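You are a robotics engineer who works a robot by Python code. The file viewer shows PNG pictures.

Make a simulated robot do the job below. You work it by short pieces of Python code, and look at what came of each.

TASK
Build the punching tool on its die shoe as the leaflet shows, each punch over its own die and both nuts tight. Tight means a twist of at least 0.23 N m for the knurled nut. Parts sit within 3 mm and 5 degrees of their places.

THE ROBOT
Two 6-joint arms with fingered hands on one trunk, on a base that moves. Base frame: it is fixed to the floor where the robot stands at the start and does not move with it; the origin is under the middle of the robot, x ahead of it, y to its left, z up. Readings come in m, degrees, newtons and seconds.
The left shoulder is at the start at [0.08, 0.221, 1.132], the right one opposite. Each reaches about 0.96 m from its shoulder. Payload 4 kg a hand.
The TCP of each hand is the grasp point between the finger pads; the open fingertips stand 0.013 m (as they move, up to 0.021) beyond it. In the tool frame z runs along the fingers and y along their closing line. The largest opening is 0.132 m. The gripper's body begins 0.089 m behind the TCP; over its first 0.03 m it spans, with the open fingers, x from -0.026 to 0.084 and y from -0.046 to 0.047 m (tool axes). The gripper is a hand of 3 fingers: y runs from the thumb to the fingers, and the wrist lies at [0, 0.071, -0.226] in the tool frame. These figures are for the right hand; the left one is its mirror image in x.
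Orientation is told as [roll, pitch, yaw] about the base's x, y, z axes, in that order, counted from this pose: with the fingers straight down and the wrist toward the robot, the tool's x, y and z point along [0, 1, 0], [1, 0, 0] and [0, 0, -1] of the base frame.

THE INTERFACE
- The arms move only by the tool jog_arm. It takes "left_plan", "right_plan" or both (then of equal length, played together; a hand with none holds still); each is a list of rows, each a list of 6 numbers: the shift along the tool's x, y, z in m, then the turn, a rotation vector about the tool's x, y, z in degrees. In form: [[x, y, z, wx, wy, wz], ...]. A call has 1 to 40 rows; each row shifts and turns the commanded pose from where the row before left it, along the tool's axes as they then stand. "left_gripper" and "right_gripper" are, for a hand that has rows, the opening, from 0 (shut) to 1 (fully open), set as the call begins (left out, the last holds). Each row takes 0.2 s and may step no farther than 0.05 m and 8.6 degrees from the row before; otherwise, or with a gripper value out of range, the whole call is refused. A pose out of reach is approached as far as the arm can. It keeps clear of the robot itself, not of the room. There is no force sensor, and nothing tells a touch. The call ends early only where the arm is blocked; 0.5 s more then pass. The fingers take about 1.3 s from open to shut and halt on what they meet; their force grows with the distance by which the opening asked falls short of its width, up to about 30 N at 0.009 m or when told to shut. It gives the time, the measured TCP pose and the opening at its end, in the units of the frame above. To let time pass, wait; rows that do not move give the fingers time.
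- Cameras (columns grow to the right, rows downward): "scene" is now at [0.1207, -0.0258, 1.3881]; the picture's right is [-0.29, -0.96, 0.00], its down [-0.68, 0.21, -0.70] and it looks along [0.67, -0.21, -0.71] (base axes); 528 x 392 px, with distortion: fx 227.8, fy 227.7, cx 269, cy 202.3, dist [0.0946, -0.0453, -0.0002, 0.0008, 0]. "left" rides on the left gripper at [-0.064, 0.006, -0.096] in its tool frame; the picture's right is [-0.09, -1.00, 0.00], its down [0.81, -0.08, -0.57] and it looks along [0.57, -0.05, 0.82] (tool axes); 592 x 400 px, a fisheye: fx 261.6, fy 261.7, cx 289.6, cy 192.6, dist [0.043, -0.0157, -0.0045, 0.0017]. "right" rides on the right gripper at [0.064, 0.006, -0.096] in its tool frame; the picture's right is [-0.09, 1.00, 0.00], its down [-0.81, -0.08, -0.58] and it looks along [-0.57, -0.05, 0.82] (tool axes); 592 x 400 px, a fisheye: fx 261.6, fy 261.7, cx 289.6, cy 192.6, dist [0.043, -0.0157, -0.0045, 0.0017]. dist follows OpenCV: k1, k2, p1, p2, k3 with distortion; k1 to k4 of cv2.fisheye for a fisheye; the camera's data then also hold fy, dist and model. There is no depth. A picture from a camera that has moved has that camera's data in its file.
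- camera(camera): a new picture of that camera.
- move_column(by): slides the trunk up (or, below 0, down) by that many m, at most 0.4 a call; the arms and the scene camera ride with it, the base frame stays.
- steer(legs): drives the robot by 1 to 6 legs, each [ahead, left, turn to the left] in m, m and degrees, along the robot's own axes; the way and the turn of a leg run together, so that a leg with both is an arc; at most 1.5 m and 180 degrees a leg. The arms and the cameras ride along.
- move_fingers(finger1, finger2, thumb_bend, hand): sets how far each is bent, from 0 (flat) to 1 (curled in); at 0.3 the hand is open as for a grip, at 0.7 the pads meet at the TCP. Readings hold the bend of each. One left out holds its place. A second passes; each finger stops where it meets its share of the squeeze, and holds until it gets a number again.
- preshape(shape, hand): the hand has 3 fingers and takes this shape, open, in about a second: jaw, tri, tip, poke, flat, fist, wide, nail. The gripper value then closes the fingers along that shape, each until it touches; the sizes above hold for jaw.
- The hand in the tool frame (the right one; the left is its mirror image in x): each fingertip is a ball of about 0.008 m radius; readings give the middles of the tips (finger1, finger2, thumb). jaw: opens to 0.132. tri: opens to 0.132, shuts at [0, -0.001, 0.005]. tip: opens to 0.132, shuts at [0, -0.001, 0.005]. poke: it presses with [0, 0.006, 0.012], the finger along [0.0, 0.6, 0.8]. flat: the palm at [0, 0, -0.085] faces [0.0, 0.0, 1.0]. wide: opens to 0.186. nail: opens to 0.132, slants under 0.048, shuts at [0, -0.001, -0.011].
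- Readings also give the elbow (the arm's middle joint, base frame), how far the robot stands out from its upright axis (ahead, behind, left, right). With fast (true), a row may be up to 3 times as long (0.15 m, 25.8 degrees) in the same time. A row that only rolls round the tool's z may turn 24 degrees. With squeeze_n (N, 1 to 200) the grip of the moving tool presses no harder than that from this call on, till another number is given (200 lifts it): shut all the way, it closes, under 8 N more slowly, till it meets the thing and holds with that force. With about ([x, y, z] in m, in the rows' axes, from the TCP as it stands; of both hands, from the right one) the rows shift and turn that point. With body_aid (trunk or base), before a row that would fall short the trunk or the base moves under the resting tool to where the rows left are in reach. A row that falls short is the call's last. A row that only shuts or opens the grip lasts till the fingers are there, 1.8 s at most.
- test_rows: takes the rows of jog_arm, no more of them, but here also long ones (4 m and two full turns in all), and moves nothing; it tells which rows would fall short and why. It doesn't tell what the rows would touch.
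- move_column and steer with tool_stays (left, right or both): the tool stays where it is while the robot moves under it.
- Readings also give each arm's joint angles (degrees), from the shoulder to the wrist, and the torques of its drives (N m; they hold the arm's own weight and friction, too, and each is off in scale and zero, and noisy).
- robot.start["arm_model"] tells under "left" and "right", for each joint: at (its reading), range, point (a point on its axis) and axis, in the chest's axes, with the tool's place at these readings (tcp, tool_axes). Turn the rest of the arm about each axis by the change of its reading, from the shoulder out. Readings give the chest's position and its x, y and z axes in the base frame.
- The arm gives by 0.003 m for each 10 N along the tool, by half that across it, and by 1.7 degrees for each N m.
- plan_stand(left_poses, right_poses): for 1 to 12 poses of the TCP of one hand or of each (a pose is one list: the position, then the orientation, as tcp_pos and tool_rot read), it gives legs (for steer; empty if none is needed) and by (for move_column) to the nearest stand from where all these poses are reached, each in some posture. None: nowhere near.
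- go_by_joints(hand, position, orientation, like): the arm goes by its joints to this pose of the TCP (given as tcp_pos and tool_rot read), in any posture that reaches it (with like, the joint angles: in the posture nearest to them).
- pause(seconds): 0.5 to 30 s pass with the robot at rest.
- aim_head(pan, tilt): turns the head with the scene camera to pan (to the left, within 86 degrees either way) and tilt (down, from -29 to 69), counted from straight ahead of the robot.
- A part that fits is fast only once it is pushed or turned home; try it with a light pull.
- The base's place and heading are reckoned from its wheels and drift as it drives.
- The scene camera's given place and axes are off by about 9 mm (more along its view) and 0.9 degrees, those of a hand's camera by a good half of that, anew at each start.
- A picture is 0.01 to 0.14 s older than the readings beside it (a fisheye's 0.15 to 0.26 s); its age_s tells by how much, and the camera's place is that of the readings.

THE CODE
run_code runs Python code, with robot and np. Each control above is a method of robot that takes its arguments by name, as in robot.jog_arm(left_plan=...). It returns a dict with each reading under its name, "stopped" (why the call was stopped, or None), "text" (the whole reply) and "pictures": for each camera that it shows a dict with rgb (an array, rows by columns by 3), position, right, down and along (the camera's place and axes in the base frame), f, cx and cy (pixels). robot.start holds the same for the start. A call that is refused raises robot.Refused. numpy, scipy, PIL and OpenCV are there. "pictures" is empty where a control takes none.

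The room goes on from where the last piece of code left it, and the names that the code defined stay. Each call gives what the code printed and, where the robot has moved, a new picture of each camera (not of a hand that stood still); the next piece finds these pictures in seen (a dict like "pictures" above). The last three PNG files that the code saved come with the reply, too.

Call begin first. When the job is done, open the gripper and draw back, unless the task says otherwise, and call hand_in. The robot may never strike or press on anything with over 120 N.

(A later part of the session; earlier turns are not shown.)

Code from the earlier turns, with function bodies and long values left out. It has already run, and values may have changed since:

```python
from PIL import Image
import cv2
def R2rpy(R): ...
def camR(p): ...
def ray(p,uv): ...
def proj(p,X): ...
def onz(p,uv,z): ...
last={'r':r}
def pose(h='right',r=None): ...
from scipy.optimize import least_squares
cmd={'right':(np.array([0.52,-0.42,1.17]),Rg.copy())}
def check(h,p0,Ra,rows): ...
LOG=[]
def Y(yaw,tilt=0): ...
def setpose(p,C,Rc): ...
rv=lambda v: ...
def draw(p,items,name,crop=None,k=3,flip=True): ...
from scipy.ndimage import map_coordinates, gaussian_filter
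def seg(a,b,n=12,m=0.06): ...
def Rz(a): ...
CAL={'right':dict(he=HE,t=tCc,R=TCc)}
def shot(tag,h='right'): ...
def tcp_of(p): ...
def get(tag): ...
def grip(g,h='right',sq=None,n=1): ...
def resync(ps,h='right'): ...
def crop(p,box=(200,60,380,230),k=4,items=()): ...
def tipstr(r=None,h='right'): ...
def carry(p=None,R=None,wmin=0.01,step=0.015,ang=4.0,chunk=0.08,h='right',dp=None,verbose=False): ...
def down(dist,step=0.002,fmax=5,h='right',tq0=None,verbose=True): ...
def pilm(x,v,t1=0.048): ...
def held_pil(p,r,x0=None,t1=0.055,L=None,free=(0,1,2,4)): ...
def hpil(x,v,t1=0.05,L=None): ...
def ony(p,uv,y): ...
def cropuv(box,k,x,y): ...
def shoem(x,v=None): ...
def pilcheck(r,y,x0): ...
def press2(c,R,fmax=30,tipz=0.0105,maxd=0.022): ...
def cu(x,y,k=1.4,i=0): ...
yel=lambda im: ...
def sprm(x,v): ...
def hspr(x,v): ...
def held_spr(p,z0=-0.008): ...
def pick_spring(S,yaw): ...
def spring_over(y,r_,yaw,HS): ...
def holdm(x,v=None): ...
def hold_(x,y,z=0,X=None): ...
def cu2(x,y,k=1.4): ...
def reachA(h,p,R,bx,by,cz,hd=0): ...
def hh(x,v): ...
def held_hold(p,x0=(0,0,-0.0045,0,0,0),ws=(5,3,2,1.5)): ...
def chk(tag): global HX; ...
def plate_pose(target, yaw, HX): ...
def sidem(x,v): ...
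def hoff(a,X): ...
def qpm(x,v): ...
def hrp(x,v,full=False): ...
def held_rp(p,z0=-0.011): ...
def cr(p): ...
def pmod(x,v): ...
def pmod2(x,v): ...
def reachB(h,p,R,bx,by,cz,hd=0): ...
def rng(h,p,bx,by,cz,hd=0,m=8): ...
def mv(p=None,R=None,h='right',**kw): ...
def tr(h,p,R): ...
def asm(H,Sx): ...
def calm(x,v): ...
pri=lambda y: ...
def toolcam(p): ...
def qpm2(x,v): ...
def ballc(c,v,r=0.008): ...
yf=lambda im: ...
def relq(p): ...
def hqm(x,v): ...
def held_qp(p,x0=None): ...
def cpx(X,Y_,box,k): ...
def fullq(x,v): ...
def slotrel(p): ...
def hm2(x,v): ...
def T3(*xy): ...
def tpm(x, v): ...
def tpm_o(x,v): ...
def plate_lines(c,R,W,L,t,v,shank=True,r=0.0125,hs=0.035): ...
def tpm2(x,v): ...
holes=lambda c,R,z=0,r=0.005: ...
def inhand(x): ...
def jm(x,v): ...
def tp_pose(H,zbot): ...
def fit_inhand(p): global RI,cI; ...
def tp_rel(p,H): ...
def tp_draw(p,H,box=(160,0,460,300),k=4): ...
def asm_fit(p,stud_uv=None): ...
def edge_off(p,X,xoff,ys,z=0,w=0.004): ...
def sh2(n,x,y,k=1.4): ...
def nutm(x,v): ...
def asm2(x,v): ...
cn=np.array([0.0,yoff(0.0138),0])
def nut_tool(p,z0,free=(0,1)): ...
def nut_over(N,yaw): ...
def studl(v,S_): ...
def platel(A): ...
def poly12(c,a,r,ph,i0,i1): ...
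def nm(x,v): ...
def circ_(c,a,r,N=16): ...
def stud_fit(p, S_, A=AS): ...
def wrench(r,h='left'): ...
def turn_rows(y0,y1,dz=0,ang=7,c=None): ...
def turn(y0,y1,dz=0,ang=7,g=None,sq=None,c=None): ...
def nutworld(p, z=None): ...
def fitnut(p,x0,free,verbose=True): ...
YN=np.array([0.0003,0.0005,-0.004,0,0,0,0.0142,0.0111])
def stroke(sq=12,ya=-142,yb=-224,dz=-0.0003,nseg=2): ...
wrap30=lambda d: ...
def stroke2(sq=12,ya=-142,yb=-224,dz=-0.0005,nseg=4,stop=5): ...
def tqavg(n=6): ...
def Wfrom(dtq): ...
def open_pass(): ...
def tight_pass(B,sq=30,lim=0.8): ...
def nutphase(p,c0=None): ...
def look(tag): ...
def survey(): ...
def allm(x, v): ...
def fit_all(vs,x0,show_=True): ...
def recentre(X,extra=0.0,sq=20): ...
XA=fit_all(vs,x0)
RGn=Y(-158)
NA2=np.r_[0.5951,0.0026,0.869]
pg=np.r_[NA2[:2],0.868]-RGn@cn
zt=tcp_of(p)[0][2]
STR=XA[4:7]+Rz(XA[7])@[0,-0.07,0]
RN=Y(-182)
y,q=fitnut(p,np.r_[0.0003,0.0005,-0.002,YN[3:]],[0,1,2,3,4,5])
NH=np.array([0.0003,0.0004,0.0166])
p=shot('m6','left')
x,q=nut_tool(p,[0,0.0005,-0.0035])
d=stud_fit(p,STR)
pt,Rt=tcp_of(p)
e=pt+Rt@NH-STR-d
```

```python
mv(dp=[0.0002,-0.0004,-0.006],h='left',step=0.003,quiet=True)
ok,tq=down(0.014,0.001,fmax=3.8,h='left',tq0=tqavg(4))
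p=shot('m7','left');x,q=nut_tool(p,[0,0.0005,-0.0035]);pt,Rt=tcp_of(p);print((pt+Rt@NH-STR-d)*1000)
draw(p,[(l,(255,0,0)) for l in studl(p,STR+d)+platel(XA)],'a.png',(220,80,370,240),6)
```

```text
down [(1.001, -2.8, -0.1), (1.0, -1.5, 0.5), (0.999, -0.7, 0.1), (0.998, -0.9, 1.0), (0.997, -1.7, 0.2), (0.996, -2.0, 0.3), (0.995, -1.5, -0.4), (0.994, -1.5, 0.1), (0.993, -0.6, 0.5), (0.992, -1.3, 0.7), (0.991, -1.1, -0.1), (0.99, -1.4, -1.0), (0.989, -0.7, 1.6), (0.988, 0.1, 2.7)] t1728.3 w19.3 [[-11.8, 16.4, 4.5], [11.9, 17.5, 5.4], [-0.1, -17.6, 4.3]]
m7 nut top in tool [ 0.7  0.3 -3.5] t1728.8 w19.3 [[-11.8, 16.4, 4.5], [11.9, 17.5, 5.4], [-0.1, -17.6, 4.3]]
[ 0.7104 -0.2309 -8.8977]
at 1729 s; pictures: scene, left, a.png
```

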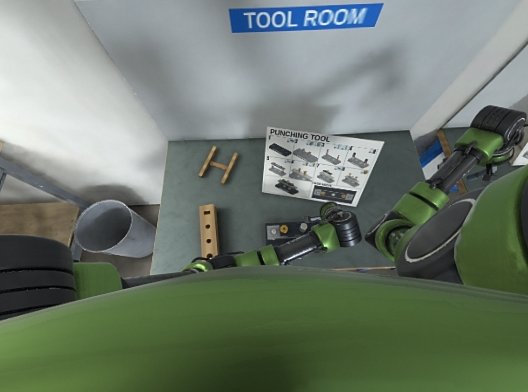

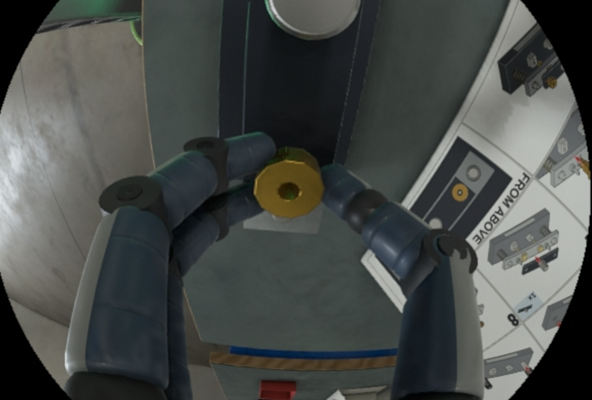

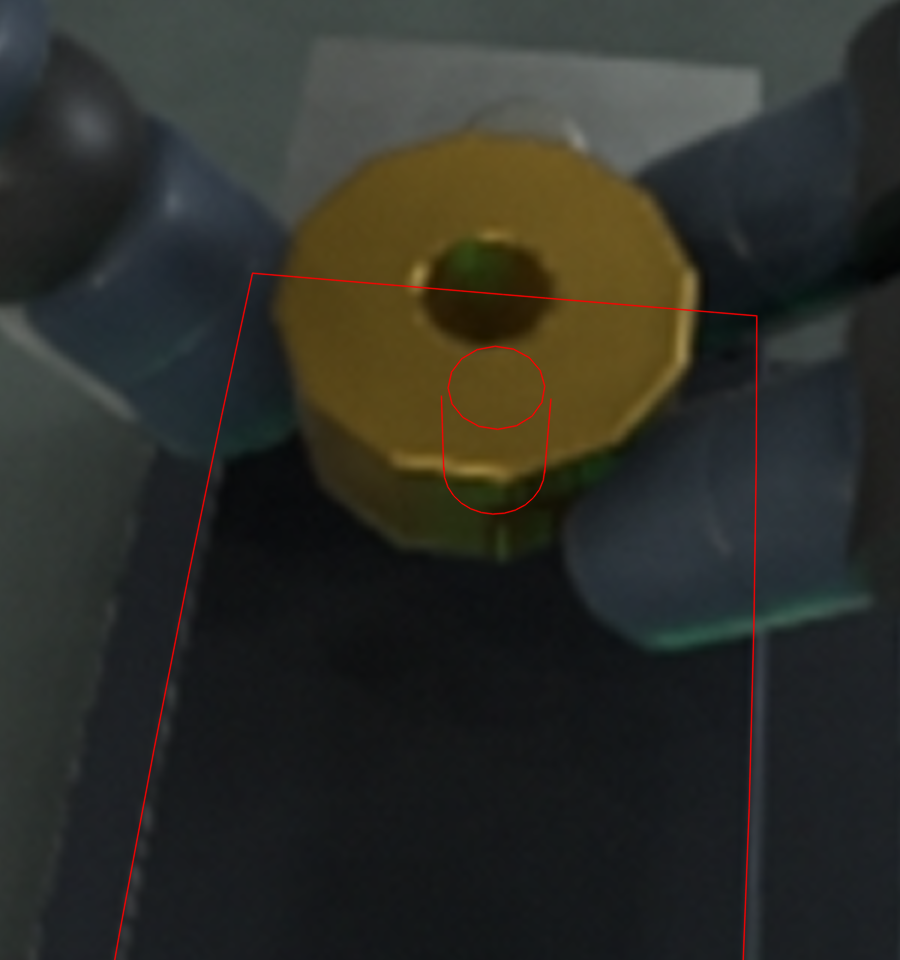

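```python
mv(dp=[0,0,-0.0007],h='left',quiet=True)
AX=cmd['left'][0]+cmd['left'][1]@np.array([0.0003,0.0002,0]);print(AX)
rows,_,_=turn_rows(-182,-230);print(robot.test_rows(left_plan=rows)['text'][:100],check('left',*cmd['left'],rows)[1])
rows,_,_=turn_rows(-182,-136);print(robot.test_rows(left_plan=rows)['text'][:200],check('left',*cmd['left'],rows)[1])
YN[2]=-0.004
p,y=look('u0');print(np.degrees(y[5]),y[:3])
turn(-182,-206,dz=-0.0001,ang=5);p,y=look('u1');print(np.degrees(y[5]),y[:3])
turn(-206,-230,dz=-0.0001,ang=5);p,y=look('u2');print(np.degrees(y[5]),y[:3]);ims=[crop(p,(200,50,390,260),3)]
grip(0.26,'left',sq=12,n=2)
for ya,yb in[(-230,-230.1),(-230.1,-183),(-183,-140)]:
    turn(ya,yb,ang=8);p,y=look('u3');print(yb,np.degrees(y[5]).round(1),y[:3],'cmd frame',p['cmd'][0]+p['cmd'][1]@y[:3]);ims.append(crop(p,(200,50,390,260),3))
Image.fromarray(np.hstack([ims[0],ims[2],ims[3]])).save('a.png')
```

```text
[ 0.5032 -0.5179  0.9873]
every row is in reach
left fingertips at the last pose, as now bent (base frame): [[0.506, -0.498, 0 12.931159872145145
left hand would fall short: row 2, 3, 4, 5, 6, 7 (row 2: the arm would meet the other arm; short by 0.0 m and 5.0 degrees; no clear posture reaches the last pose from here; it does with the base -0.07 8.743353567402266
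-11.93139764772129 [-0.0002  0.0001 -0.005 ]
-13.148249781176359 [-0.0003  0.0004 -0.0051]
-12.998145025110466 [-0.0002  0.0004 -0.0052]
-230.1 -13.0 [ 0.0005  0.     -0.0077] cmd frame [ 0.5032 -0.5182  0.9948]
-183 4.5 [-0.0004  0.0001 -0.0073] cmd frame [ 0.5034 -0.5173  0.9944]
time: 1738.9
left_tcp_pos: [0.508, -0.5186, 0.9858]
left_tool_rot: [0.1, -0.2, -173.8]
left_grip_width: 0.0349
left_shape: jaw
left_bend: [0.6, 0.6, 0.59]
left_fingertips: [[-0.0122, 0.0249, 0.005], [0.0113, 0.0248, 0.0046], [-0.0005, -0.0259, 0.0041]]
left_joint angles: [-73.1, 15.5, 0.0, 77.6, -39.2, -85.3, -100.1]
left_joint torques: [1.21, 12.83, -1.16, 8.14, -0.76, -0.24, 0.26]
left_elbow: [0.3311, -0.1961, 1.2326]
left hand out of reach, approached as far as the arm can: row 2 (row 2: the arm would meet the other arm; short by 0.0 m and 5.0 degrees)
right_tcp_pos: [0.5985, -0.9295, 1.131
Traceback (most recent call last):
  File "code191", line 11, in <module>
    turn(ya,yb,ang=8);p,y=look('u3');print(yb,np.degrees(y[5]).round(1),y[:3],'cmd frame',p['cmd'][0]+p['cmd'][1]@y[:3]);ims.append(crop(p,(200,50,390,260),3))
    ~~~~^^^^^^^^^^^^^
  File "code169", line 18, in turn
    print(r['text'][:600]);cmd['left']=(pm,Rm);raise Exception('short')
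                                               ^^^^^^^^^^^^^^^^^^^^^^^^
Exception: short
at 1739 s; pictures: scene, left
```

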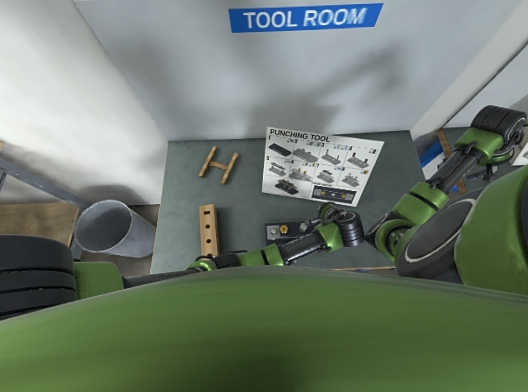

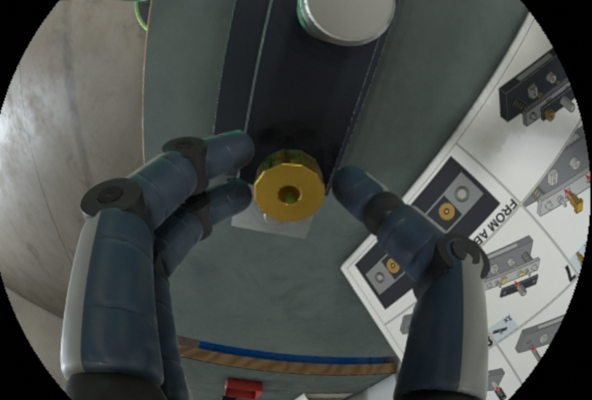

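```python
cmd['right']=pose('right')
for p_,y_ in [([0.42,-1.06,1.13],50),([0.45,-1.05,1.13],60),([0.50,-1.05,1.13],60)]:
    t=tr('right',p_,Y(y_));print(p_,t,reachA('right',np.array(p_),Y(y_),0.2183,-0.2845,1.583))
    if t.startswith('every'): mv(p_,Y(y_),step=0.03);break
print(last['r']['right_elbow'])
p=shot('u4','left');cmd['left']=tcp_of(p);yw=R2rpy(cmd['left'][1])[2];print(cmd['left'][0],R2rpy(cmd['left'][1]))
YN[2]=-0.007;p,y=look('u5');AX=cmd['left'][0]+cmd['left'][1]@y[:3];print(y[:3],AX)
rows,_,_=turn_rows(yw,-138);print(robot.test_rows(left_plan=rows)['text'][:200],check('left',*cmd['left'],rows)[1])
```

```text
[0.42, -1.06, 1.13] every row is in reach (26, [71, 26, 86, -34, -89, -128], [0.36, -0.69, 1.26])
at [ 0.4195 -1.0588  1.1296] [-0.3 -0.5 50.3] err mm [-0.5  1.2 -0.4] deg [ 0.2 -0.6  0.3] w 0.0659 q [72.0, 25.0, 88.0, -33.0, -89.0, -128.0] cz 1.5837
[0.3555, -0.6906, 1.2601]
[ 0.5076 -0.5187  0.9861] [   0.0183   -0.1982 -173.7558]
[-0.0007  0.0003 -0.007 ] [ 0.5072 -0.518   0.9931]
every row is in reach
left fingertips at the last pose, as now bent (base frame): [[0.48, -0.525, 0.98], [0.496, -0.543, 0.98], [0.526, -0.5, 0.982]] 10.384920637999727
at 1742 s; pictures: scene, right
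```

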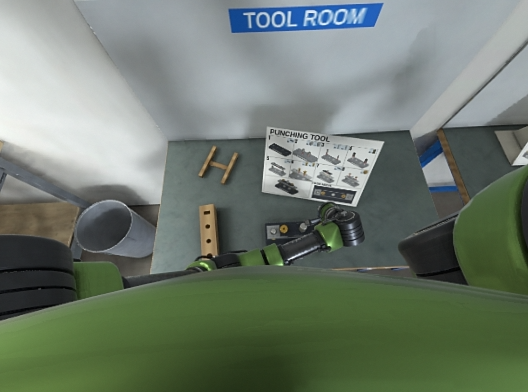

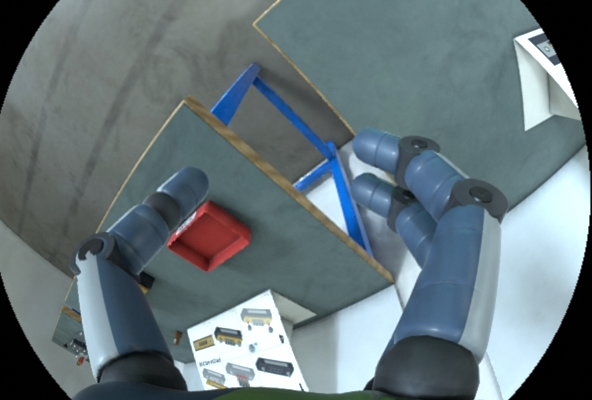

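```python
def nutphase(p,c0=None):
    q=toolcam(p);im=p['rgb'].astype(float);f=gaussian_filter(im[...,0]-im[...,2],0.5)
    # start from the centroid of the brass blob near the grasp point
    m=(f>35).astype(np.uint8);m[:120]=0;m[235:]=0;m[:,:240]=0;m[:,340:]=0
    n,lab,st,ce=cv2.connectedComponentsWithStats(m);i=1+np.argmax(st[1:,4]);vfar=st[i,1]+st[i,3]-1;uc=st[i,0]+st[i,2]/2-0.5
    z=-0.003 if c0 is None else c0[2];d=ray(q,np.array([uc,vfar+0.3]));P0=q['position']+d*(z-q['position'][2])/d[2];c=P0-[0.0139,0,0]
    th=np.radians(np.arange(-78,79,1.5));rr=np.linspace(0.0105,0.0175,71)
    for it in range(3):
        P_=c+rr[None,:,None]*np.c_[np.cos(th),np.sin(th),0*th][:,None,:];uv=proj(q,P_.reshape(-1,3));I=map_coordinates(f,[uv[:,1],uv[:,0]],order=1).reshape(len(th),-1)
        G=I[:,:-8]-I[:,8:];Wt=np.clip(G-0.5*G.max(1)[:,None],0,None)+1e-9;r_=(Wt*rr[4:-4]).sum(1)/Wt.sum(1)
        A=np.c_[np.ones_like(th),np.cos(th),np.sin(th),np.cos(2*th),np.cos(12*th),np.sin(12*th)]
        k=least_squares(lambda k:(A@k-r_*1000),np.r_[14,0,0,0,0,0],loss='cauchy',f_scale=0.1).x
        k2=np.linalg.lstsq(A[:,1:3],r_-0.0139,rcond=None)[0];c=c+[k2[0],k2[1],0]
    return np.degrees(np.arctan2(k[5],k[4]))/12,np.hypot(k[4],k[5]),c
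print([(v['tag'],np.round(nutphase(v)[:2],2).tolist(),(nutphase(v)[2]*1000).round(1).tolist()) for v in [get('k_last'),get('k_rel')]+[v for v in LOG if v['tag']=='k'][-5:]])
def look(tag):
    p=shot(tag,'left');ph,amp,c=nutphase(p);y0=YN.copy();y0[:3]=c;y0[0]=0.0003;ap=c-CAL['left']['t'];y0[2]=c[2]+(0.0003-c[0])*ap[2]/ap[0]
    try: y,q=fitnut(p,y0,[0,1,2,5],False)
    except Exception: y=y0
    y[5]=np.radians(ph);p['nut']=y;p['c3']=c;return p,y
def stroke3(sq=12,ya=-141,yb=-229,dz=-0.00035,nseg=4,stop=7,zmin=0.9838):
    p0_,y0_=look('s_open');grip(0,'left',sq=sq,n=2);pa,y1=look('s_grip');ph=[np.degrees(y1[5])];ys=np.linspace(ya,yb,nseg+1);slip=False;tot=0
    for i in range(nseg):
        turn(ys[i],ys[i+1],dz=dz/nseg,ang=5.6);pb,y2=look('s_turn');ph.append(np.degrees(y2[5]));tot+=wrap30(ph[-1]-ph[-2])
        if abs(tot)>stop: slip=True;break
    print('z',round(cmd['left'][0][2],4),'open c',(y0_[:3]*1000).round(1),(p0_['c3']*1000).round(1),'ph',np.degrees(y0_[5]).round(1),'| held',np.round(ph,1),'c_end',(pb['c3']*1000).round(1),'yaw',ys[i+1])
    if not slip: grip(0.26,'left',sq=sq,n=2);turn(yb,ya,dz=max(0,zmin-cmd['left'][0][2]),ang=8.4)
    return pb,slip,ys[i+1]
turn(yw,-141,dz=0.003,ang=8)
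ims=[]
for i in range(7):
    pb,slip,yw=stroke3();ims.append(crop(pb,(220,100,370,250),3))
    if slip: break
Image.fromarray(np.hstack(ims[-4:])).save('a.png')
```

```text
[('k_last', [13.07, 0.16], [-6.1, 0.6, -3.0]), ('k_rel', [12.04, 0.16], [-3.7, 0.5, -3.0]), ('k', [-5.67, 0.18], [-4.5, 0.4, -3.0]), ('k', [-9.87, 0.17], [-4.9, 0.3, -3.0]), ('k', [-13.86, 0.15], [-5.6, 0.7, -3.0]), ('k', [14.32, 0.15], [-5.7, 0.7, -3.0]), ('k', [12.82, 0.16], [-6.1, 0.6, -3.0])]
z 0.9887 open c [-0.5 -0.  -4.5] [ 0.6 -0.2 -3. ] ph -13.9 | held [-14.2 -14.7 -13.6 -12.8 -13.2] c_end [ 1.2  0.  -3. ] yaw -229.0
z 0.9884 open c [-0.5  0.4 -3.9] [ 0.   0.3 -3. ] ph -15.0 | held [ 14.9  14.6 -14.9 -14.4  14.8] c_end [ 0.5  0.2 -3. ] yaw -229.0
z 0.988 open c [-0.4  0.2 -3.3] [-0.3  0.1 -3. ] ph 13.8 | held [ 14.   14.1  14.  -14.8  13.7] c_end [ 0.5  0.3 -3. ] yaw -229.0
z 0.9877 open c [-0.   0.2 -3. ] [-0.2  0.2 -3. ] ph 12.7 | held [12.4 13.2 13.1 13.5 13.1] c_end [ 0.2  0.3 -3. ] yaw -229.0
z 0.9873 open c [-0.4  0.1 -3. ] [-0.5  0.  -3. ] ph 11.8 | held [12.3 12.2 12.6 12.9 12.9] c_end [ 0.2  0.1 -3. ] yaw -229.0
z 0.987 open c [-0.6  0.1 -1.8] [-1.7  0.2 -3. ] ph 11.3 | held [11.2 11.3 12.1 12.  12.4] c_end [-0.8  0.6 -3. ] yaw -229.0
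z 0.9866 open c [-1.  -0.3 -1.9] [-2.1 -0.2 -3. ] ph 10.5 | held [11.4 10.9 11.8 11.9 11.9] c_end [-1.3  0.5 -3. ] yaw -229.0
at 1842 s; pictures: scene, left, a.png
```

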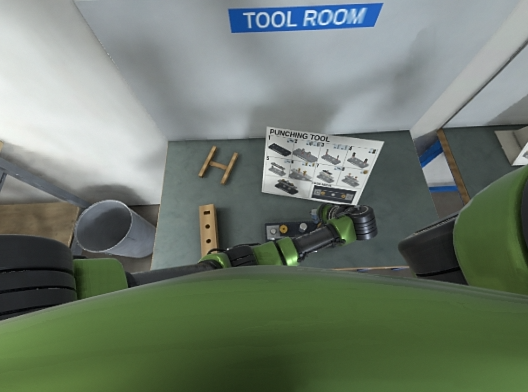

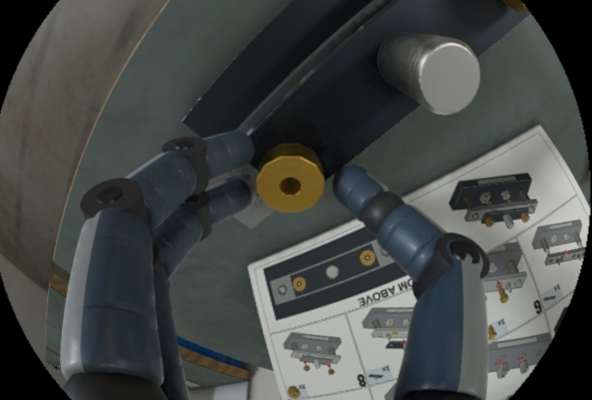

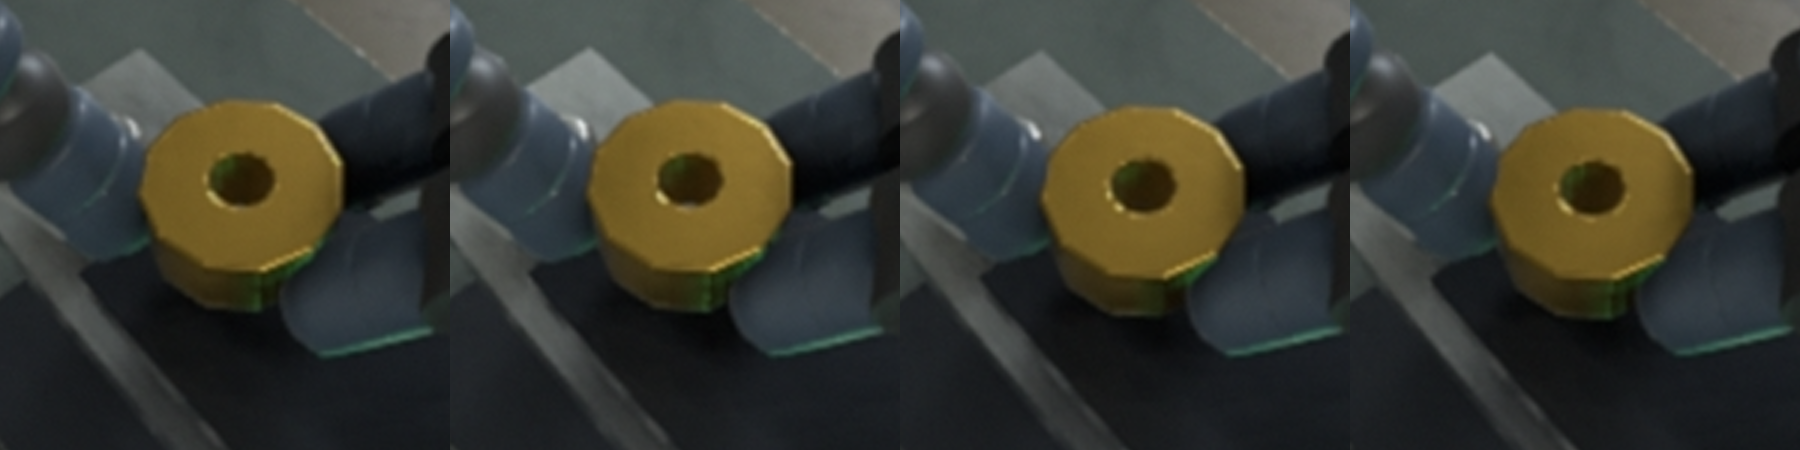

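```python
ims=[]
for i in range(7):
    pb,slip,yw=stroke3(dz=-0.0003);ims.append(crop(pb,(220,100,370,250),3))
    if slip: break
Image.fromarray(np.hstack(ims[-4:])).save('a.png')
```

```text
z 0.9863 open c [-0.4  0.  -1. ] [-2.2  0.2 -3. ] ph 10.7 | held [10.7 10.2 10.9 11.  11.5] c_end [-1.6  0.7 -3. ] yaw -229.0
z 0.986 open c [-0.9  0.4 -1.9] [-2.1  0.5 -3. ] ph 10.2 | held [ 9.9  9.9 10.8 11.1 11.4] c_end [-1.5  0.5 -3. ] yaw -229.0
z 0.9857 open c [-0.6 -0.1 -1. ] [-2.5  0.1 -3. ] ph 9.9 | held [10.3  9.9 10.9 10.5 10.5] c_end [-1.9  0.6 -3. ] yaw -229.0
z 0.9854 open c [-0.7 -0.1 -0.5] [-3.   0.1 -3. ] ph 9.8 | held [ 9.8  9.4  9.7  9.6 10.5] c_end [-2.1  0.5 -3. ] yaw -229.0
z 0.9851 open c [-1.  -0.4 -0.2] [-3.4 -0.1 -3. ] ph 9.4 | held [ 9.3  9.8  9.7  9.9 11. ] c_end [-2.8  0.5 -3. ] yaw -229.0
z 0.9848 open c [-0.9  0.3  0. ] [-3.6  0.5 -3. ] ph 9.8 | held [ 9.6  9.8 10.2 10.3 11.1] c_end [-2.9  0.9 -3. ] yaw -229.0
z 0.9845 open c [-0.8 -0.4  0.7] [-3.9 -0.  -3. ] ph 10.1 | held [ 9.8  9.8 11.5 12.  12.5] c_end [-3.7  0.9 -3. ] yaw -229.0
at 1940 s; pictures: scene, a.png
```

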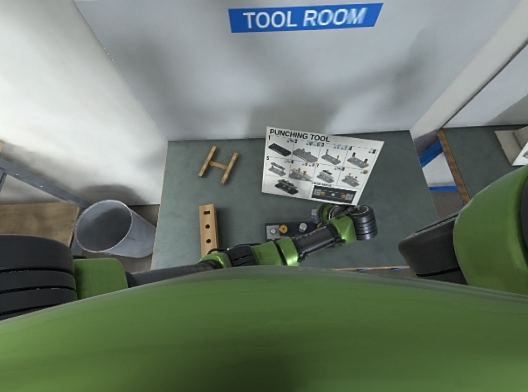

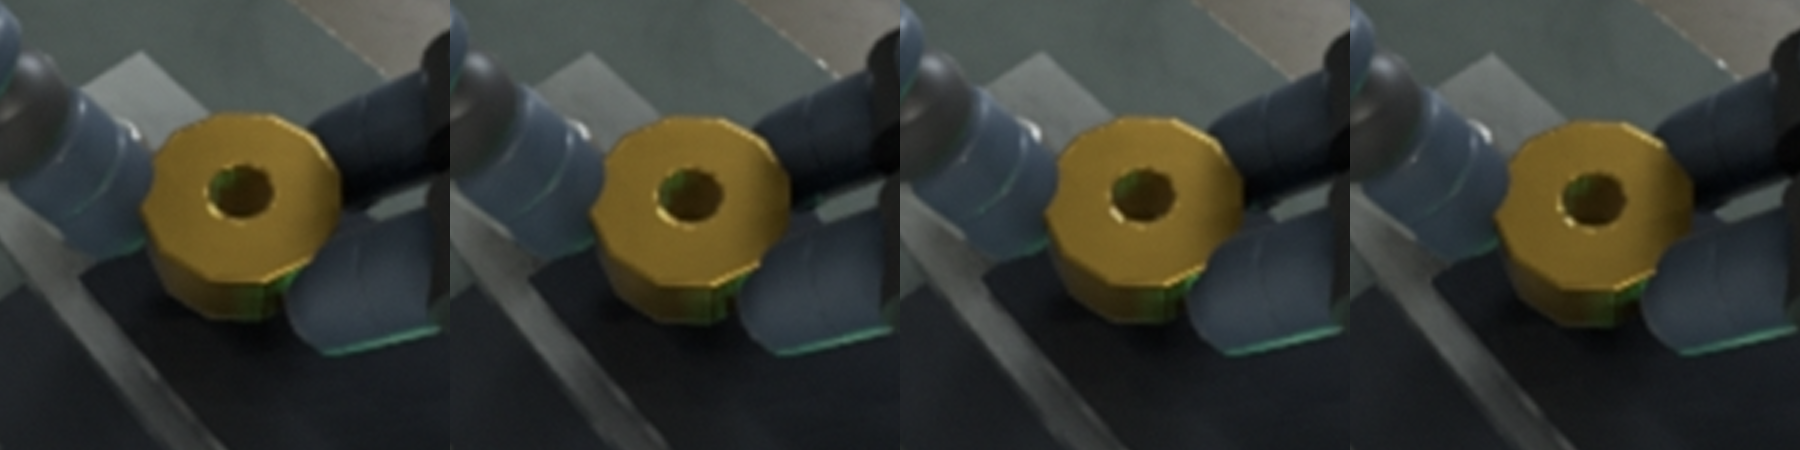

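```python
zs=[(round(v['cmd'][0][2],4),round(tcp_of(v)[0][2],4)) for v in LOG if v['tag']=='s_open'][-14:];print(zs)
p,y=look('cen');pt=np.mean([tcp_of(v)[0] for v in LOG if v['tag'] in('s_open','s_grip','cen')][-5:],0);print(pt,cmd['left'][0],y[:3])
cmd['left']=(np.r_[cmd['left'][0][:2],pt[2]],cmd['left'][1])
mv(np.r_[cmd['left'][0][:2],0.9853],h='left',step=0.004)
ims=[]
for i in range(5):
    pb,slip,yw=stroke3(dz=0);ims.append(crop(pb,(220,100,370,250),3))
    if slip: break
Image.fromarray(np.hstack(ims[-4:])).save('a.png')
```

```text
[(np.float64(0.9891), np.float64(0.9885)), (np.float64(0.9887), np.float64(0.9897)), (np.float64(0.9884), np.float64(0.9888)), (np.float64(0.988), np.float64(0.9891)), (np.float64(0.9877), np.float64(0.9891)), (np.float64(0.9873), np.float64(0.9896)), (np.float64(0.987), np.float64(0.9886)), (np.float64(0.9866), np.float64(0.99)), (np.float64(0.9863), np.float64(0.9887)), (np.float64(0.986), np.float64(0.989)), (np.float64(0.9857), np.float64(0.9889)), (np.float64(0.9854), np.float64(0.9897)), (np.float64(0.9851), np.float64(0.9898)), (np.float64(0.9848), np.float64(0.9897))]
[ 0.5062 -0.5174  0.9895] [ 0.5072 -0.5176  0.9845] [-0.0012 -0.0004  0.0008]
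at [ 0.5068 -0.5187  0.9831] [   0.1    0.3 -141.2] err mm [-0.4 -1.1 -2.2] deg [ 0.1 -0.3 -0.2] w 0.0337 q [-73.0, 22.0, 68.0, -38.0, -103.0, -73.0] cz 1.5835
z 0.9853 open c [-1.3 -0.9 -3.8] [-0.8 -0.9 -3. ] ph 10.0 | held [11.2 11.7 11.6 12.  11.9] c_end [-0.   0.1 -3. ] yaw -229.0
z 0.9853 open c [-1.1 -0.3 -3. ] [-1.2 -0.2 -3. ] ph 10.2 | held [10.9 11.  11.  11.8  9.6] c_end [-0.4  0.3 -3. ] yaw -229.0
z 0.9853 open c [-1.2 -0.1 -3.3] [-1.2 -0.  -3. ] ph 7.5 | held [ 7.6 -5.3] c_end [-2.3  0.  -3. ] yaw -163.0
at 1974 s; pictures: scene, left, a.png
```

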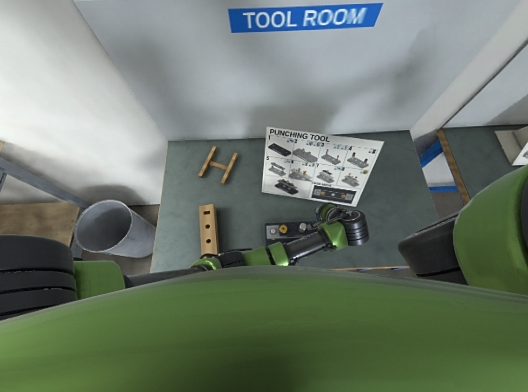

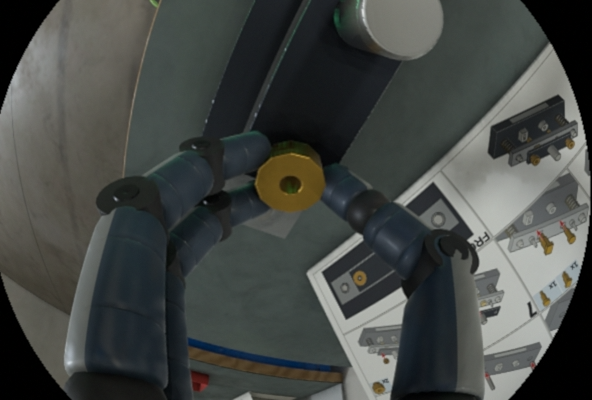

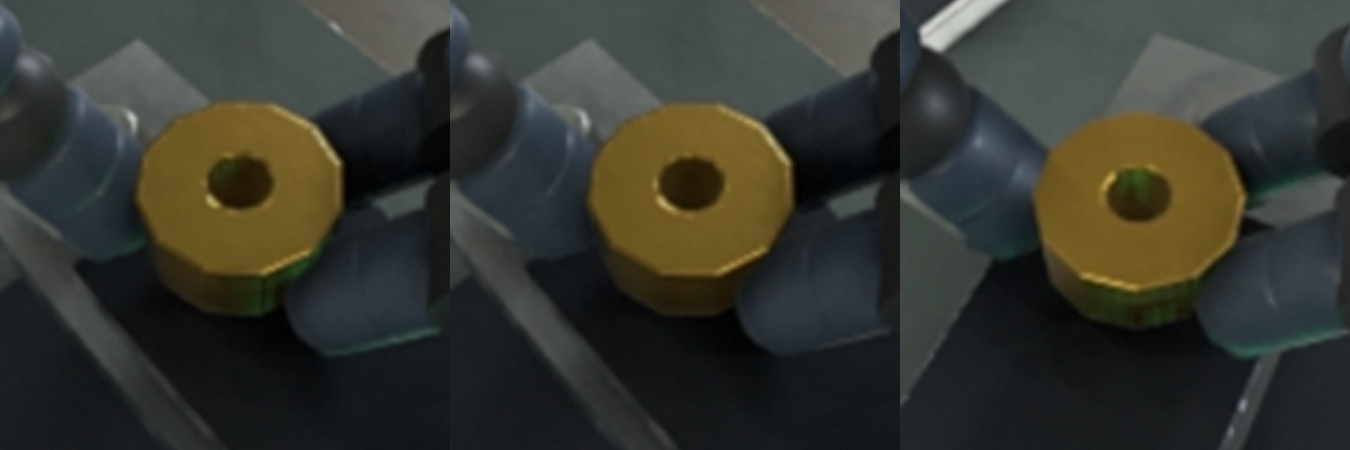

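```python
YS=np.arange(-150,-206,-5.0)
def tight_pass(B,sq=200,lim=0.5,ya=-145):
    p0_,y0_=look('k_open');ph_open=np.degrees(y0_[5]);grip(0,'left',sq=sq,n=3);pa,y1=look('k_grip');ph0=np.degrees(y1[5]);print('open ph',ph_open.round(1),'grip ph',ph0.round(1),(pa['c3']*1000).round(1),tipstr(h='left'))
    prev=ya;slip=wrap30(ph0-ph_open);lastph=ph0
    for y_,b in zip(YS,B):
        if y_>=ya: continue
        turn(prev,y_,ang=2.5);prev=y_;t_=tqavg();W=Wfrom(t_-b);pb,y2=look('k');ph=np.degrees(y2[5]);slip+=wrap30(ph-lastph);lastph=ph
        tp=pb['tips']*1000
        print(y_,'nut turned',round(ya-y_+slip,1),'ph',round(ph,1),'F',W[:3].round(1),'M',W[3:].round(2),'c',(pb['c3']*1000).round(1)[:2],'tips',tp[:,1].round(0),'w',last['r']['left_grip_width'])
        if abs(W[5])>lim or abs(tp[0,1]-tp[1,1])>10 or pb['w']<0.015 or np.linalg.norm(W[:3])>20: break
    grip(0.30,'left',sq=sq,n=2);pr,y3=look('k_rel');slip+=wrap30(np.degrees(y3[5])-lastph);print('released: nut turned',round(ya-prev+slip,1),'ph',np.degrees(y3[5]).round(1),(pr['c3']*1000).round(1))
    return prev,pb
grip(0.28,'left',sq=12,n=2);turn(yw,-145,ang=8)
BR=open_pass()
yw,pb=tight_pass(BR)
draw(pb,[],'a.png',(190,50,400,270),4)
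```

```text
open ph 11.3 grip ph 11.8 [-0.3  1.1 -3. ] t2029.0 w17.4 [[-12.6, 17.3, 4.8], [12.2, 16.2, 5.2], [-0.2, -17.0, 2.9]]
-150.0 nut turned 5.2 ph 11.5 F [-1.5 -0.6  3.8] M [-0.29  0.06 -0.24] c [-0.3  1. ] tips [ 17.  16. -16.] w 0.0177
-155.0 nut turned 10.4 ph 11.6 F [-1.3 -0.4  3.3] M [ 0.24  0.08 -0.08] c [-0.3  1.1] tips [ 17.  16. -16.] w 0.0177
-160.0 nut turned 15.1 ph 11.4 F [-1.6  0.6  6.6] M [ 0.05 -0.14 -0.17] c [-0.5  1. ] tips [ 17.  15. -16.] w 0.0175
-165.0 nut turned 19.2 ph 10.4 F [ 1.8 -0.7  6.2] M [ 0.34  0.01 -0.1 ] c [-0.6  1.1] tips [ 17.  16. -16.] w 0.0175
-170.0 nut turned 24.4 ph 10.6 F [1.5 4.7 8.9] M [-0.41 -0.14 -0.33] c [-0.7  1. ] tips [ 17.  15. -16.] w 0.0175
-175.0 nut turned 28.7 ph 10.0 F [1.5 2.2 7. ] M [ 0.32 -0.26 -0.11] c [-0.7  0.9] tips [ 17.  15. -16.] w 0.0175
-180.0 nut turned 33.9 ph 10.2 F [0.9 3.7 9.1] M [-0.19 -0.26 -0.28] c [-0.7  0.8] tips [ 16.  15. -16.] w 0.0174
-185.0 nut turned 38.7 ph 10.0 F [1.4 3.  7.9] M [ 0.07 -0.1  -0.24] c [-0.7  0.8] tips [ 16.  15. -16.] w 0.0174
-190.0 nut turned 43.1 ph 9.3 F [0.2 3.9 7.9] M [-0.15 -0.27 -0.28] c [-0.7  0.7] tips [ 16.  15. -16.] w 0.0171
-195.0 nut turned 47.3 ph 8.6 F [2.2 3.6 8. ] M [-0.11 -0.03 -0.38] c [-0.8  0.8] tips [ 16.  15. -16.] w 0.0171
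-200.0 nut turned 48.3 ph 4.6 F [2.2 3.7 6.2] M [-0.22 -0.14 -0.38] c [-1.5  0.9] tips [ 17.  14. -18.] w 0.017
-205.0 nut turned 46.9 ph -1.8 F [1.8 6.  6.5] M [-0.24 -0.09 -0.11] c [-3.2  0.3] tips [ 17.  12. -17.] w 0.017
released: nut turned 47.3 ph -1.5 [-1.2  0.9 -3. ]
at 2085 s; pictures: scene, left, a.png
```

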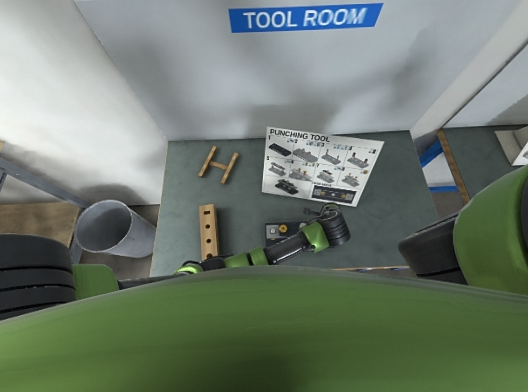

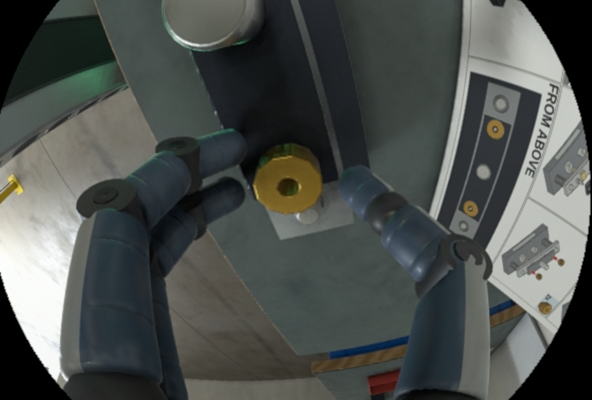

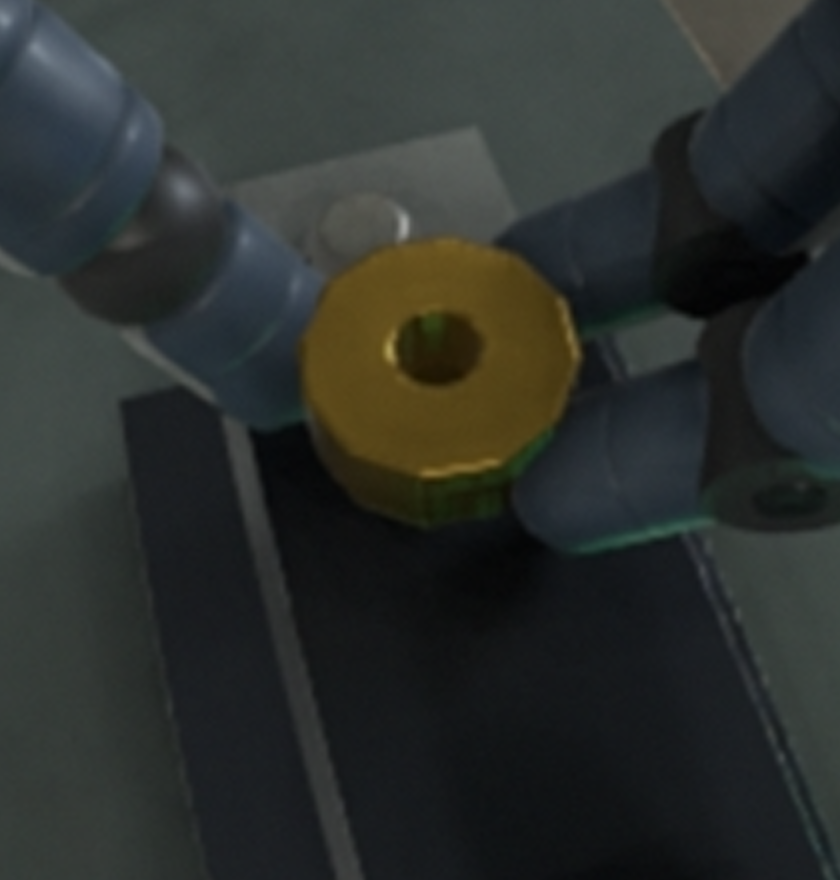

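```python
def final_pass(ycur,phcur,near=-165,nmax=7,step=2.5,navg=10):
    ya=ycur+(14.5-phcur);ya=ya+30*np.round((near-ya)/30);ys=ya-step*np.arange(1,nmax+1)
    turn(ycur,ya+3,ang=8);turn(ya+3,ya,ang=3);prev=ya;B=[]
    for y_ in ys: turn(prev,y_,ang=step);prev=y_;B.append(tqavg(5))
    B=np.array(B);k=np.polyfit(ys,B,1);turn(prev,ya+3,ang=8);turn(ya+3,ya,ang=3)
    p0_,y0_=look('f_open');ph_open=np.degrees(y0_[5]);grip(0,'left',sq=200,n=3);pa,y1=look('f_grip');lastph=np.degrees(y1[5]);slip=wrap30(lastph-ph_open)
    print('start yaw',round(ya,1),'open ph',round(ph_open,1),'grip ph',round(lastph,1),(pa['c3']*1000).round(1),tipstr(h='left'));prev=ya
    for y_ in ys:
        turn(prev,y_,ang=step);prev=y_;W=Wfrom(tqavg(navg)-(k[0]*y_+k[1]));pb,y2=look('f');ph=np.degrees(y2[5]);slip+=wrap30(ph-lastph);lastph=ph;tp=pb['tips']*1000
        print(round(y_,1),'nut turned',round(ya-y_+slip,1),'ph',round(ph,1),'F',W[:3].round(1),'M',W[3:].round(2),'c',(pb['c3']*1000).round(1)[:2],'tips',tp[:,1].round(0))
        if -12<ph<5 or abs(tp[0,1]-tp[1,1])>9 or pb['w']<0.015 or np.linalg.norm(W[:3])>20: break
    grip(0.30,'left',sq=200,n=2);pr,y3=look('f_rel');slip+=wrap30(np.degrees(y3[5])-lastph);print('released: nut turned',round(ya-prev+slip,1),'ph',np.degrees(y3[5]).round(1),(pr['c3']*1000).round(1))
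    return prev,np.degrees(y3[5]),pb
yw,phw,pb=final_pass(yw,-1.5)
draw(pb,[],'a.png',(190,50,400,270),4)
```

```text
start yaw -159.0 open ph 14.8 grip ph 14.3 [-2.7 -0.2 -3. ] t2114.8 w18.8 [[-11.2, 16.6, 4.9], [12.6, 12.5, 4.2], [-0.2, -17.3, 3.4]]
-161.5 nut turned -0.9 ph 11.4 F [-1.   3.4  3.9] M [ 0.04  0.02 -0.03] c [-3.3 -0.4] tips [ 17.  10. -17.]
-164.0 nut turned -0.2 ph 9.6 F [1.1 2.9 2.7] M [ 0.24  0.02 -0.  ] c [-3.7 -0.4] tips [ 17.  10. -17.]
-166.5 nut turned -0.5 ph 6.8 F [1.2 6.1 2.5] M [-0.11 -0.18 -0.21] c [-3.8 -0.6] tips [ 17.  10. -17.]
-169.0 nut turned 0.4 ph 5.2 F [1.5 5.7 2.1] M [ 0.1  -0.08 -0.17] c [-4.1 -0.7] tips [ 17.  10. -17.]
-171.5 nut turned 1.1 ph 3.4 F [1.8 5.8 2. ] M [ 0.19 -0.09 -0.15] c [-4.6 -0.8] tips [ 17.  10. -18.]
released: nut turned 0.3 ph 2.6 [-2.9 -0.1 -3. ]
at 2148 s; pictures: scene, left, a.png
```

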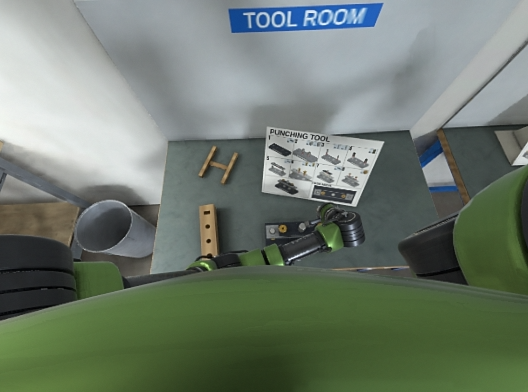

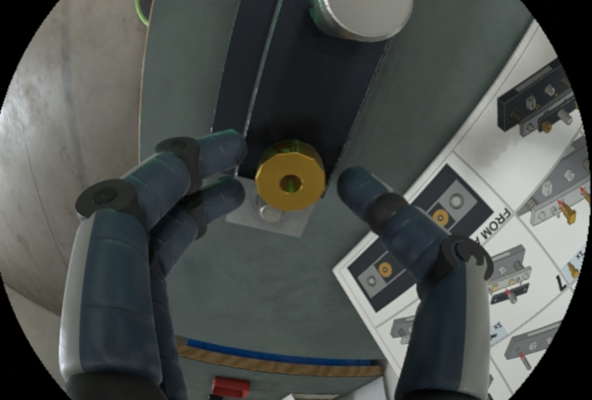

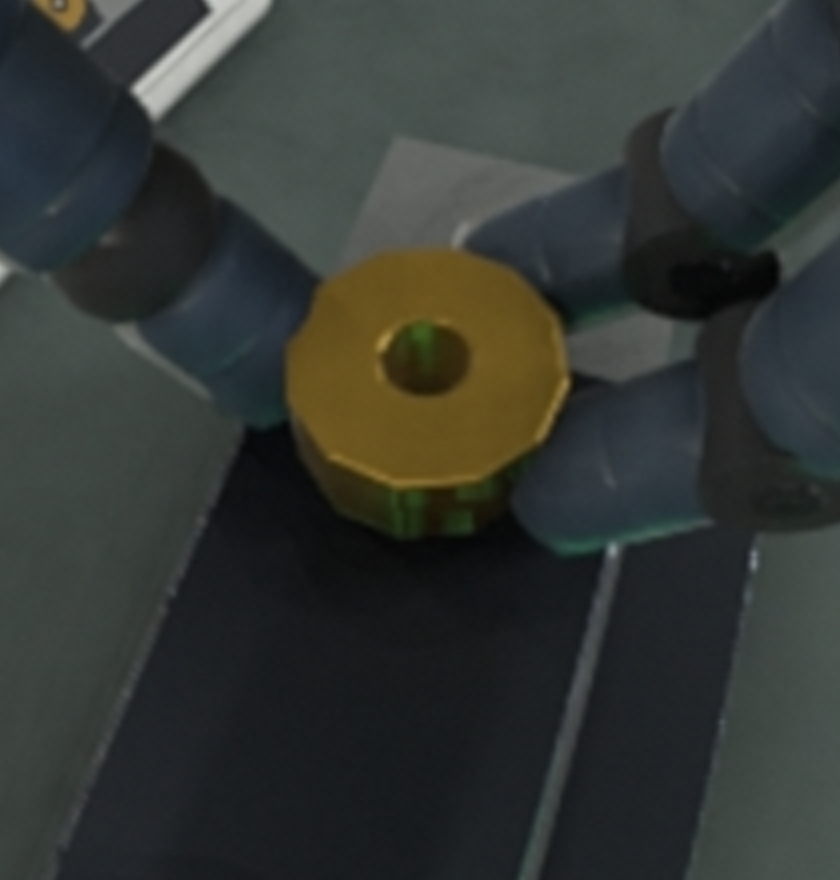

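```python
def centre_on_nut(want=(0.0010,0.0006)):
    global AX
    for i in range(2):
        p,y=look('cen');d=cmd['left'][1]@np.array([p['c3'][0]-want[0],p['c3'][1]-want[1],0]);print('c3',(p['c3']*1000).round(1),'fit',(y[:3]*1000).round(1),'ph',np.degrees(y[5]).round(1))
        if np.linalg.norm(d)<0.0005: break
        mv(dp=d,h='left',step=0.005,quiet=True)
    AX=cmd['left'][0]+cmd['left'][1]@np.array([0.0003,0.0002,0]);return np.degrees(y[5])
phw=centre_on_nut()
yw,phw,pb=final_pass(yw,phw,near=-170,nmax=9)
draw(pb,[],'a.png',(190,50,400,270),4)
```

```text
c3 [-3.2 -0.1 -3. ] fit [-3.  -0.1 -2.8] ph 2.8
c3 [ 0.5  1.  -3. ] fit [ 0.8  0.9 -2.7] ph 3.1
start yaw -160.1 open ph 14.7 grip ph 14.4 [ 3.3  1.2 -3. ] t2185.3 w20.3 [[-11.9, 16.5, 4.0], [12.6, 18.0, 4.5], [0.0, -17.4, 3.0]]
-162.6 nut turned -0.5 ph 11.7 F [-0.2 -2.2  3.7] M [-0.15 -0.15 -0.24] c [3.1 1.2] tips [ 16.  18. -17.]
-165.1 nut turned 0.4 ph 10.1 F [-0.1 -2.5  3.8] M [-0.09 -0.09 -0.21] c [2.9 0.9] tips [ 15.  18. -17.]
-167.6 nut turned 0.4 ph 7.6 F [-1.8  0.1  3.5] M [ 0.05 -0.04 -0.18] c [2.9 0.7] tips [ 15.  18. -18.]
-170.1 nut turned 0.2 ph 4.8 F [-0.5  1.2  3.9] M [ 0.17 -0.06 -0.12] c [2.5 0.7] tips [ 15.  18. -17.]
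released: nut turned 0.1 ph 4.7 [ 2.   0.6 -3. ]
at 2212 s; pictures: scene, left, a.png
```

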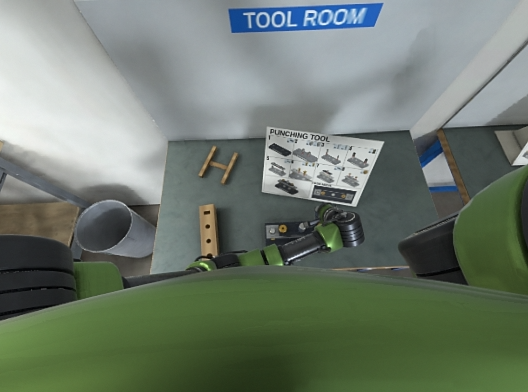

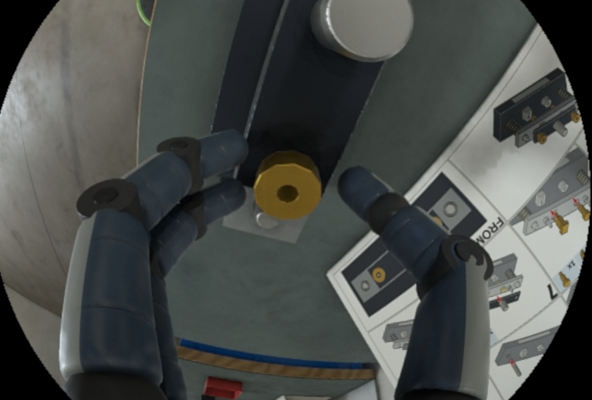

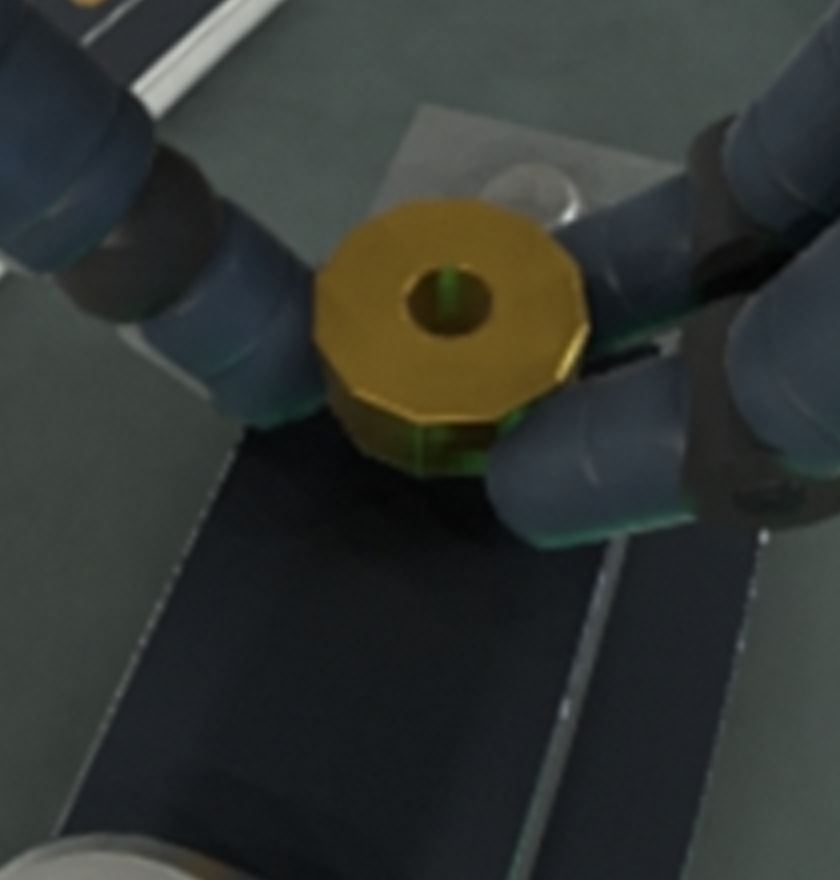

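```python
pr=get('f_rel');A_=np.array([0.72,-0.316,0.85]);B_=np.array([0.87,-0.355,1.11]);C_=onz(pr,np.array([327.,277.]),0.85);print(C_)
LN=np.cross(B_-A_,C_-A_);LN/=np.linalg.norm(LN)
def scene_pts(p,uv):
    out=[];C=p['position']
    for u in uv:
        d=ray(p,u);t=(A_-C)@LN/(d@LN);X=C+t*d;M_=np.c_[B_-A_,C_-A_];ab=np.linalg.lstsq(M_,X-A_,rcond=None)[0]
        if t>0 and 0<ab[0]<1 and 0<ab[1]<1: out.append(X);continue
        if d[2]<0:
            X=C+d*(0.85-C[2])/d[2]
            Xt=C+d*(0.93-C[2])/d[2]
            if (abs(Xt[0]-0.508)<0.065 and abs(Xt[1]+0.449)<0.17) or (abs(X[0]-0.508)<0.085 and abs(X[1]+0.449)<0.2): out.append([np.nan]*3);continue
            if 0.38<X[0]<1.03 and -2.5<X[1]<0.14: out.append(X);continue
            X=C+d*(0-C[2])/d[2];out.append(X if np.linalg.norm(X-C)<3 else C+3*d);continue
        out.append(C+2*d)
    return np.array(out)
MS=np.zeros((400,592),np.uint8);cv2.circle(MS,(290,193),275,255,-1)
cv2.fillPoly(MS,[np.array([(45,400),(55,185),(150,125),(255,118),(330,130),(380,155),(505,235),(505,400),(385,400),(400,290),(330,235),(250,235),(200,280),(195,400)],np.int32)],0)
def deflect(ph,po):
    g0=cv2.cvtColor(po['rgb'],cv2.COLOR_RGB2GRAY);g1=cv2.cvtColor(ph['rgb'],cv2.COLOR_RGB2GRAY)
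    g1=np.clip((g1-g1[MS>0].mean())*g0[MS>0].std()/g1[MS>0].std()+g0[MS>0].mean(),0,255).astype(np.uint8)
    u0=cv2.goodFeaturesToTrack(g0,400,0.01,5,mask=MS);u1,st,er=cv2.calcOpticalFlowPyrLK(g0,g1,u0,None,winSize=(13,13),maxLevel=2)
    u0=u0[st[:,0]>0,0].astype(float);u1=u1[st[:,0]>0,0].astype(float);X=scene_pts(po,u0);ok=np.isfinite(X[:,0]);X=X[ok];u1=u1[ok]
    pt,Rt=tcp_of(po)
    def f_(x):
        q=dict(po);setpose(q,pt+x[:3]+rv(x[3:])@(po['position']-pt),rv(x[3:])@camR(po));return (proj(q,X)-u1).ravel()
    o=least_squares(f_,np.zeros(6),loss='cauchy',f_scale=0.15,x_scale=0.001);s=np.median(np.abs(o.fun))*1.5;cov=np.linalg.inv(o.jac.T@o.jac)*s*s
    return o.x[:3]*1000,np.degrees(o.x[3:]),len(X),s,np.degrees(np.sqrt(cov[5,5]))
for i,v in enumerate(LOG):
    if v['tag'] in('k_rel','f_rel','rel') or (v['tag']=='t2' and LOG[i-1]['tag']=='t1'):
        t_,w_,n_,s_,sg=deflect(LOG[i-1],v);print(LOG[i-1]['tag'],round(R2rpy(v['cmd'][1])[2]),'shift mm',t_.round(2),'rot deg',w_.round(3),n_,round(s_,2),round(sg,3))
```

```text
[ 0.6233 -0.7281  0.85  ]
i4 92 shift mm [ 0.21  0.47 -0.52] rot deg [-0.072  0.104  0.054] 94 0.16 0.015
down 140 shift mm [-0.03 -0.47  0.57] rot deg [ 0.011 -0.036 -0.034] 130 0.31 0.017
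q_in 88 shift mm [-16.41  -2.07 -14.1 ] rot deg [-4.426 -2.694 -0.47 ] 134 19.93 6.867
t1 136 shift mm [-0.16 -1.14  1.86] rot deg [-0.062  0.093 -0.035] 89 0.06 0.007
s_turn -162 shift mm [-0.02 -1.21 -1.1 ] rot deg [-0.072 -0.016  0.077] 154 0.04 0.004
k_last -175 shift mm [ 0.06 -2.63 -0.68] rot deg [-0.191 -0.061  0.664] 158 0.06 0.005
k 155 shift mm [-0.36 -1.92 -0.64] rot deg [-0.153 -0.093  0.095] 120 0.05 0.004
f -171 shift mm [-0.53 -2.17 -0.73] rot deg [-0.135  0.014  0.458] 135 0.05 0.004
f -170 shift mm [ 0.13 -0.32 -1.33] rot deg [-0.015 -0.038  0.282] 116 0.05 0.004
at 2212 s; pictures: none, as the robot has not moved
```

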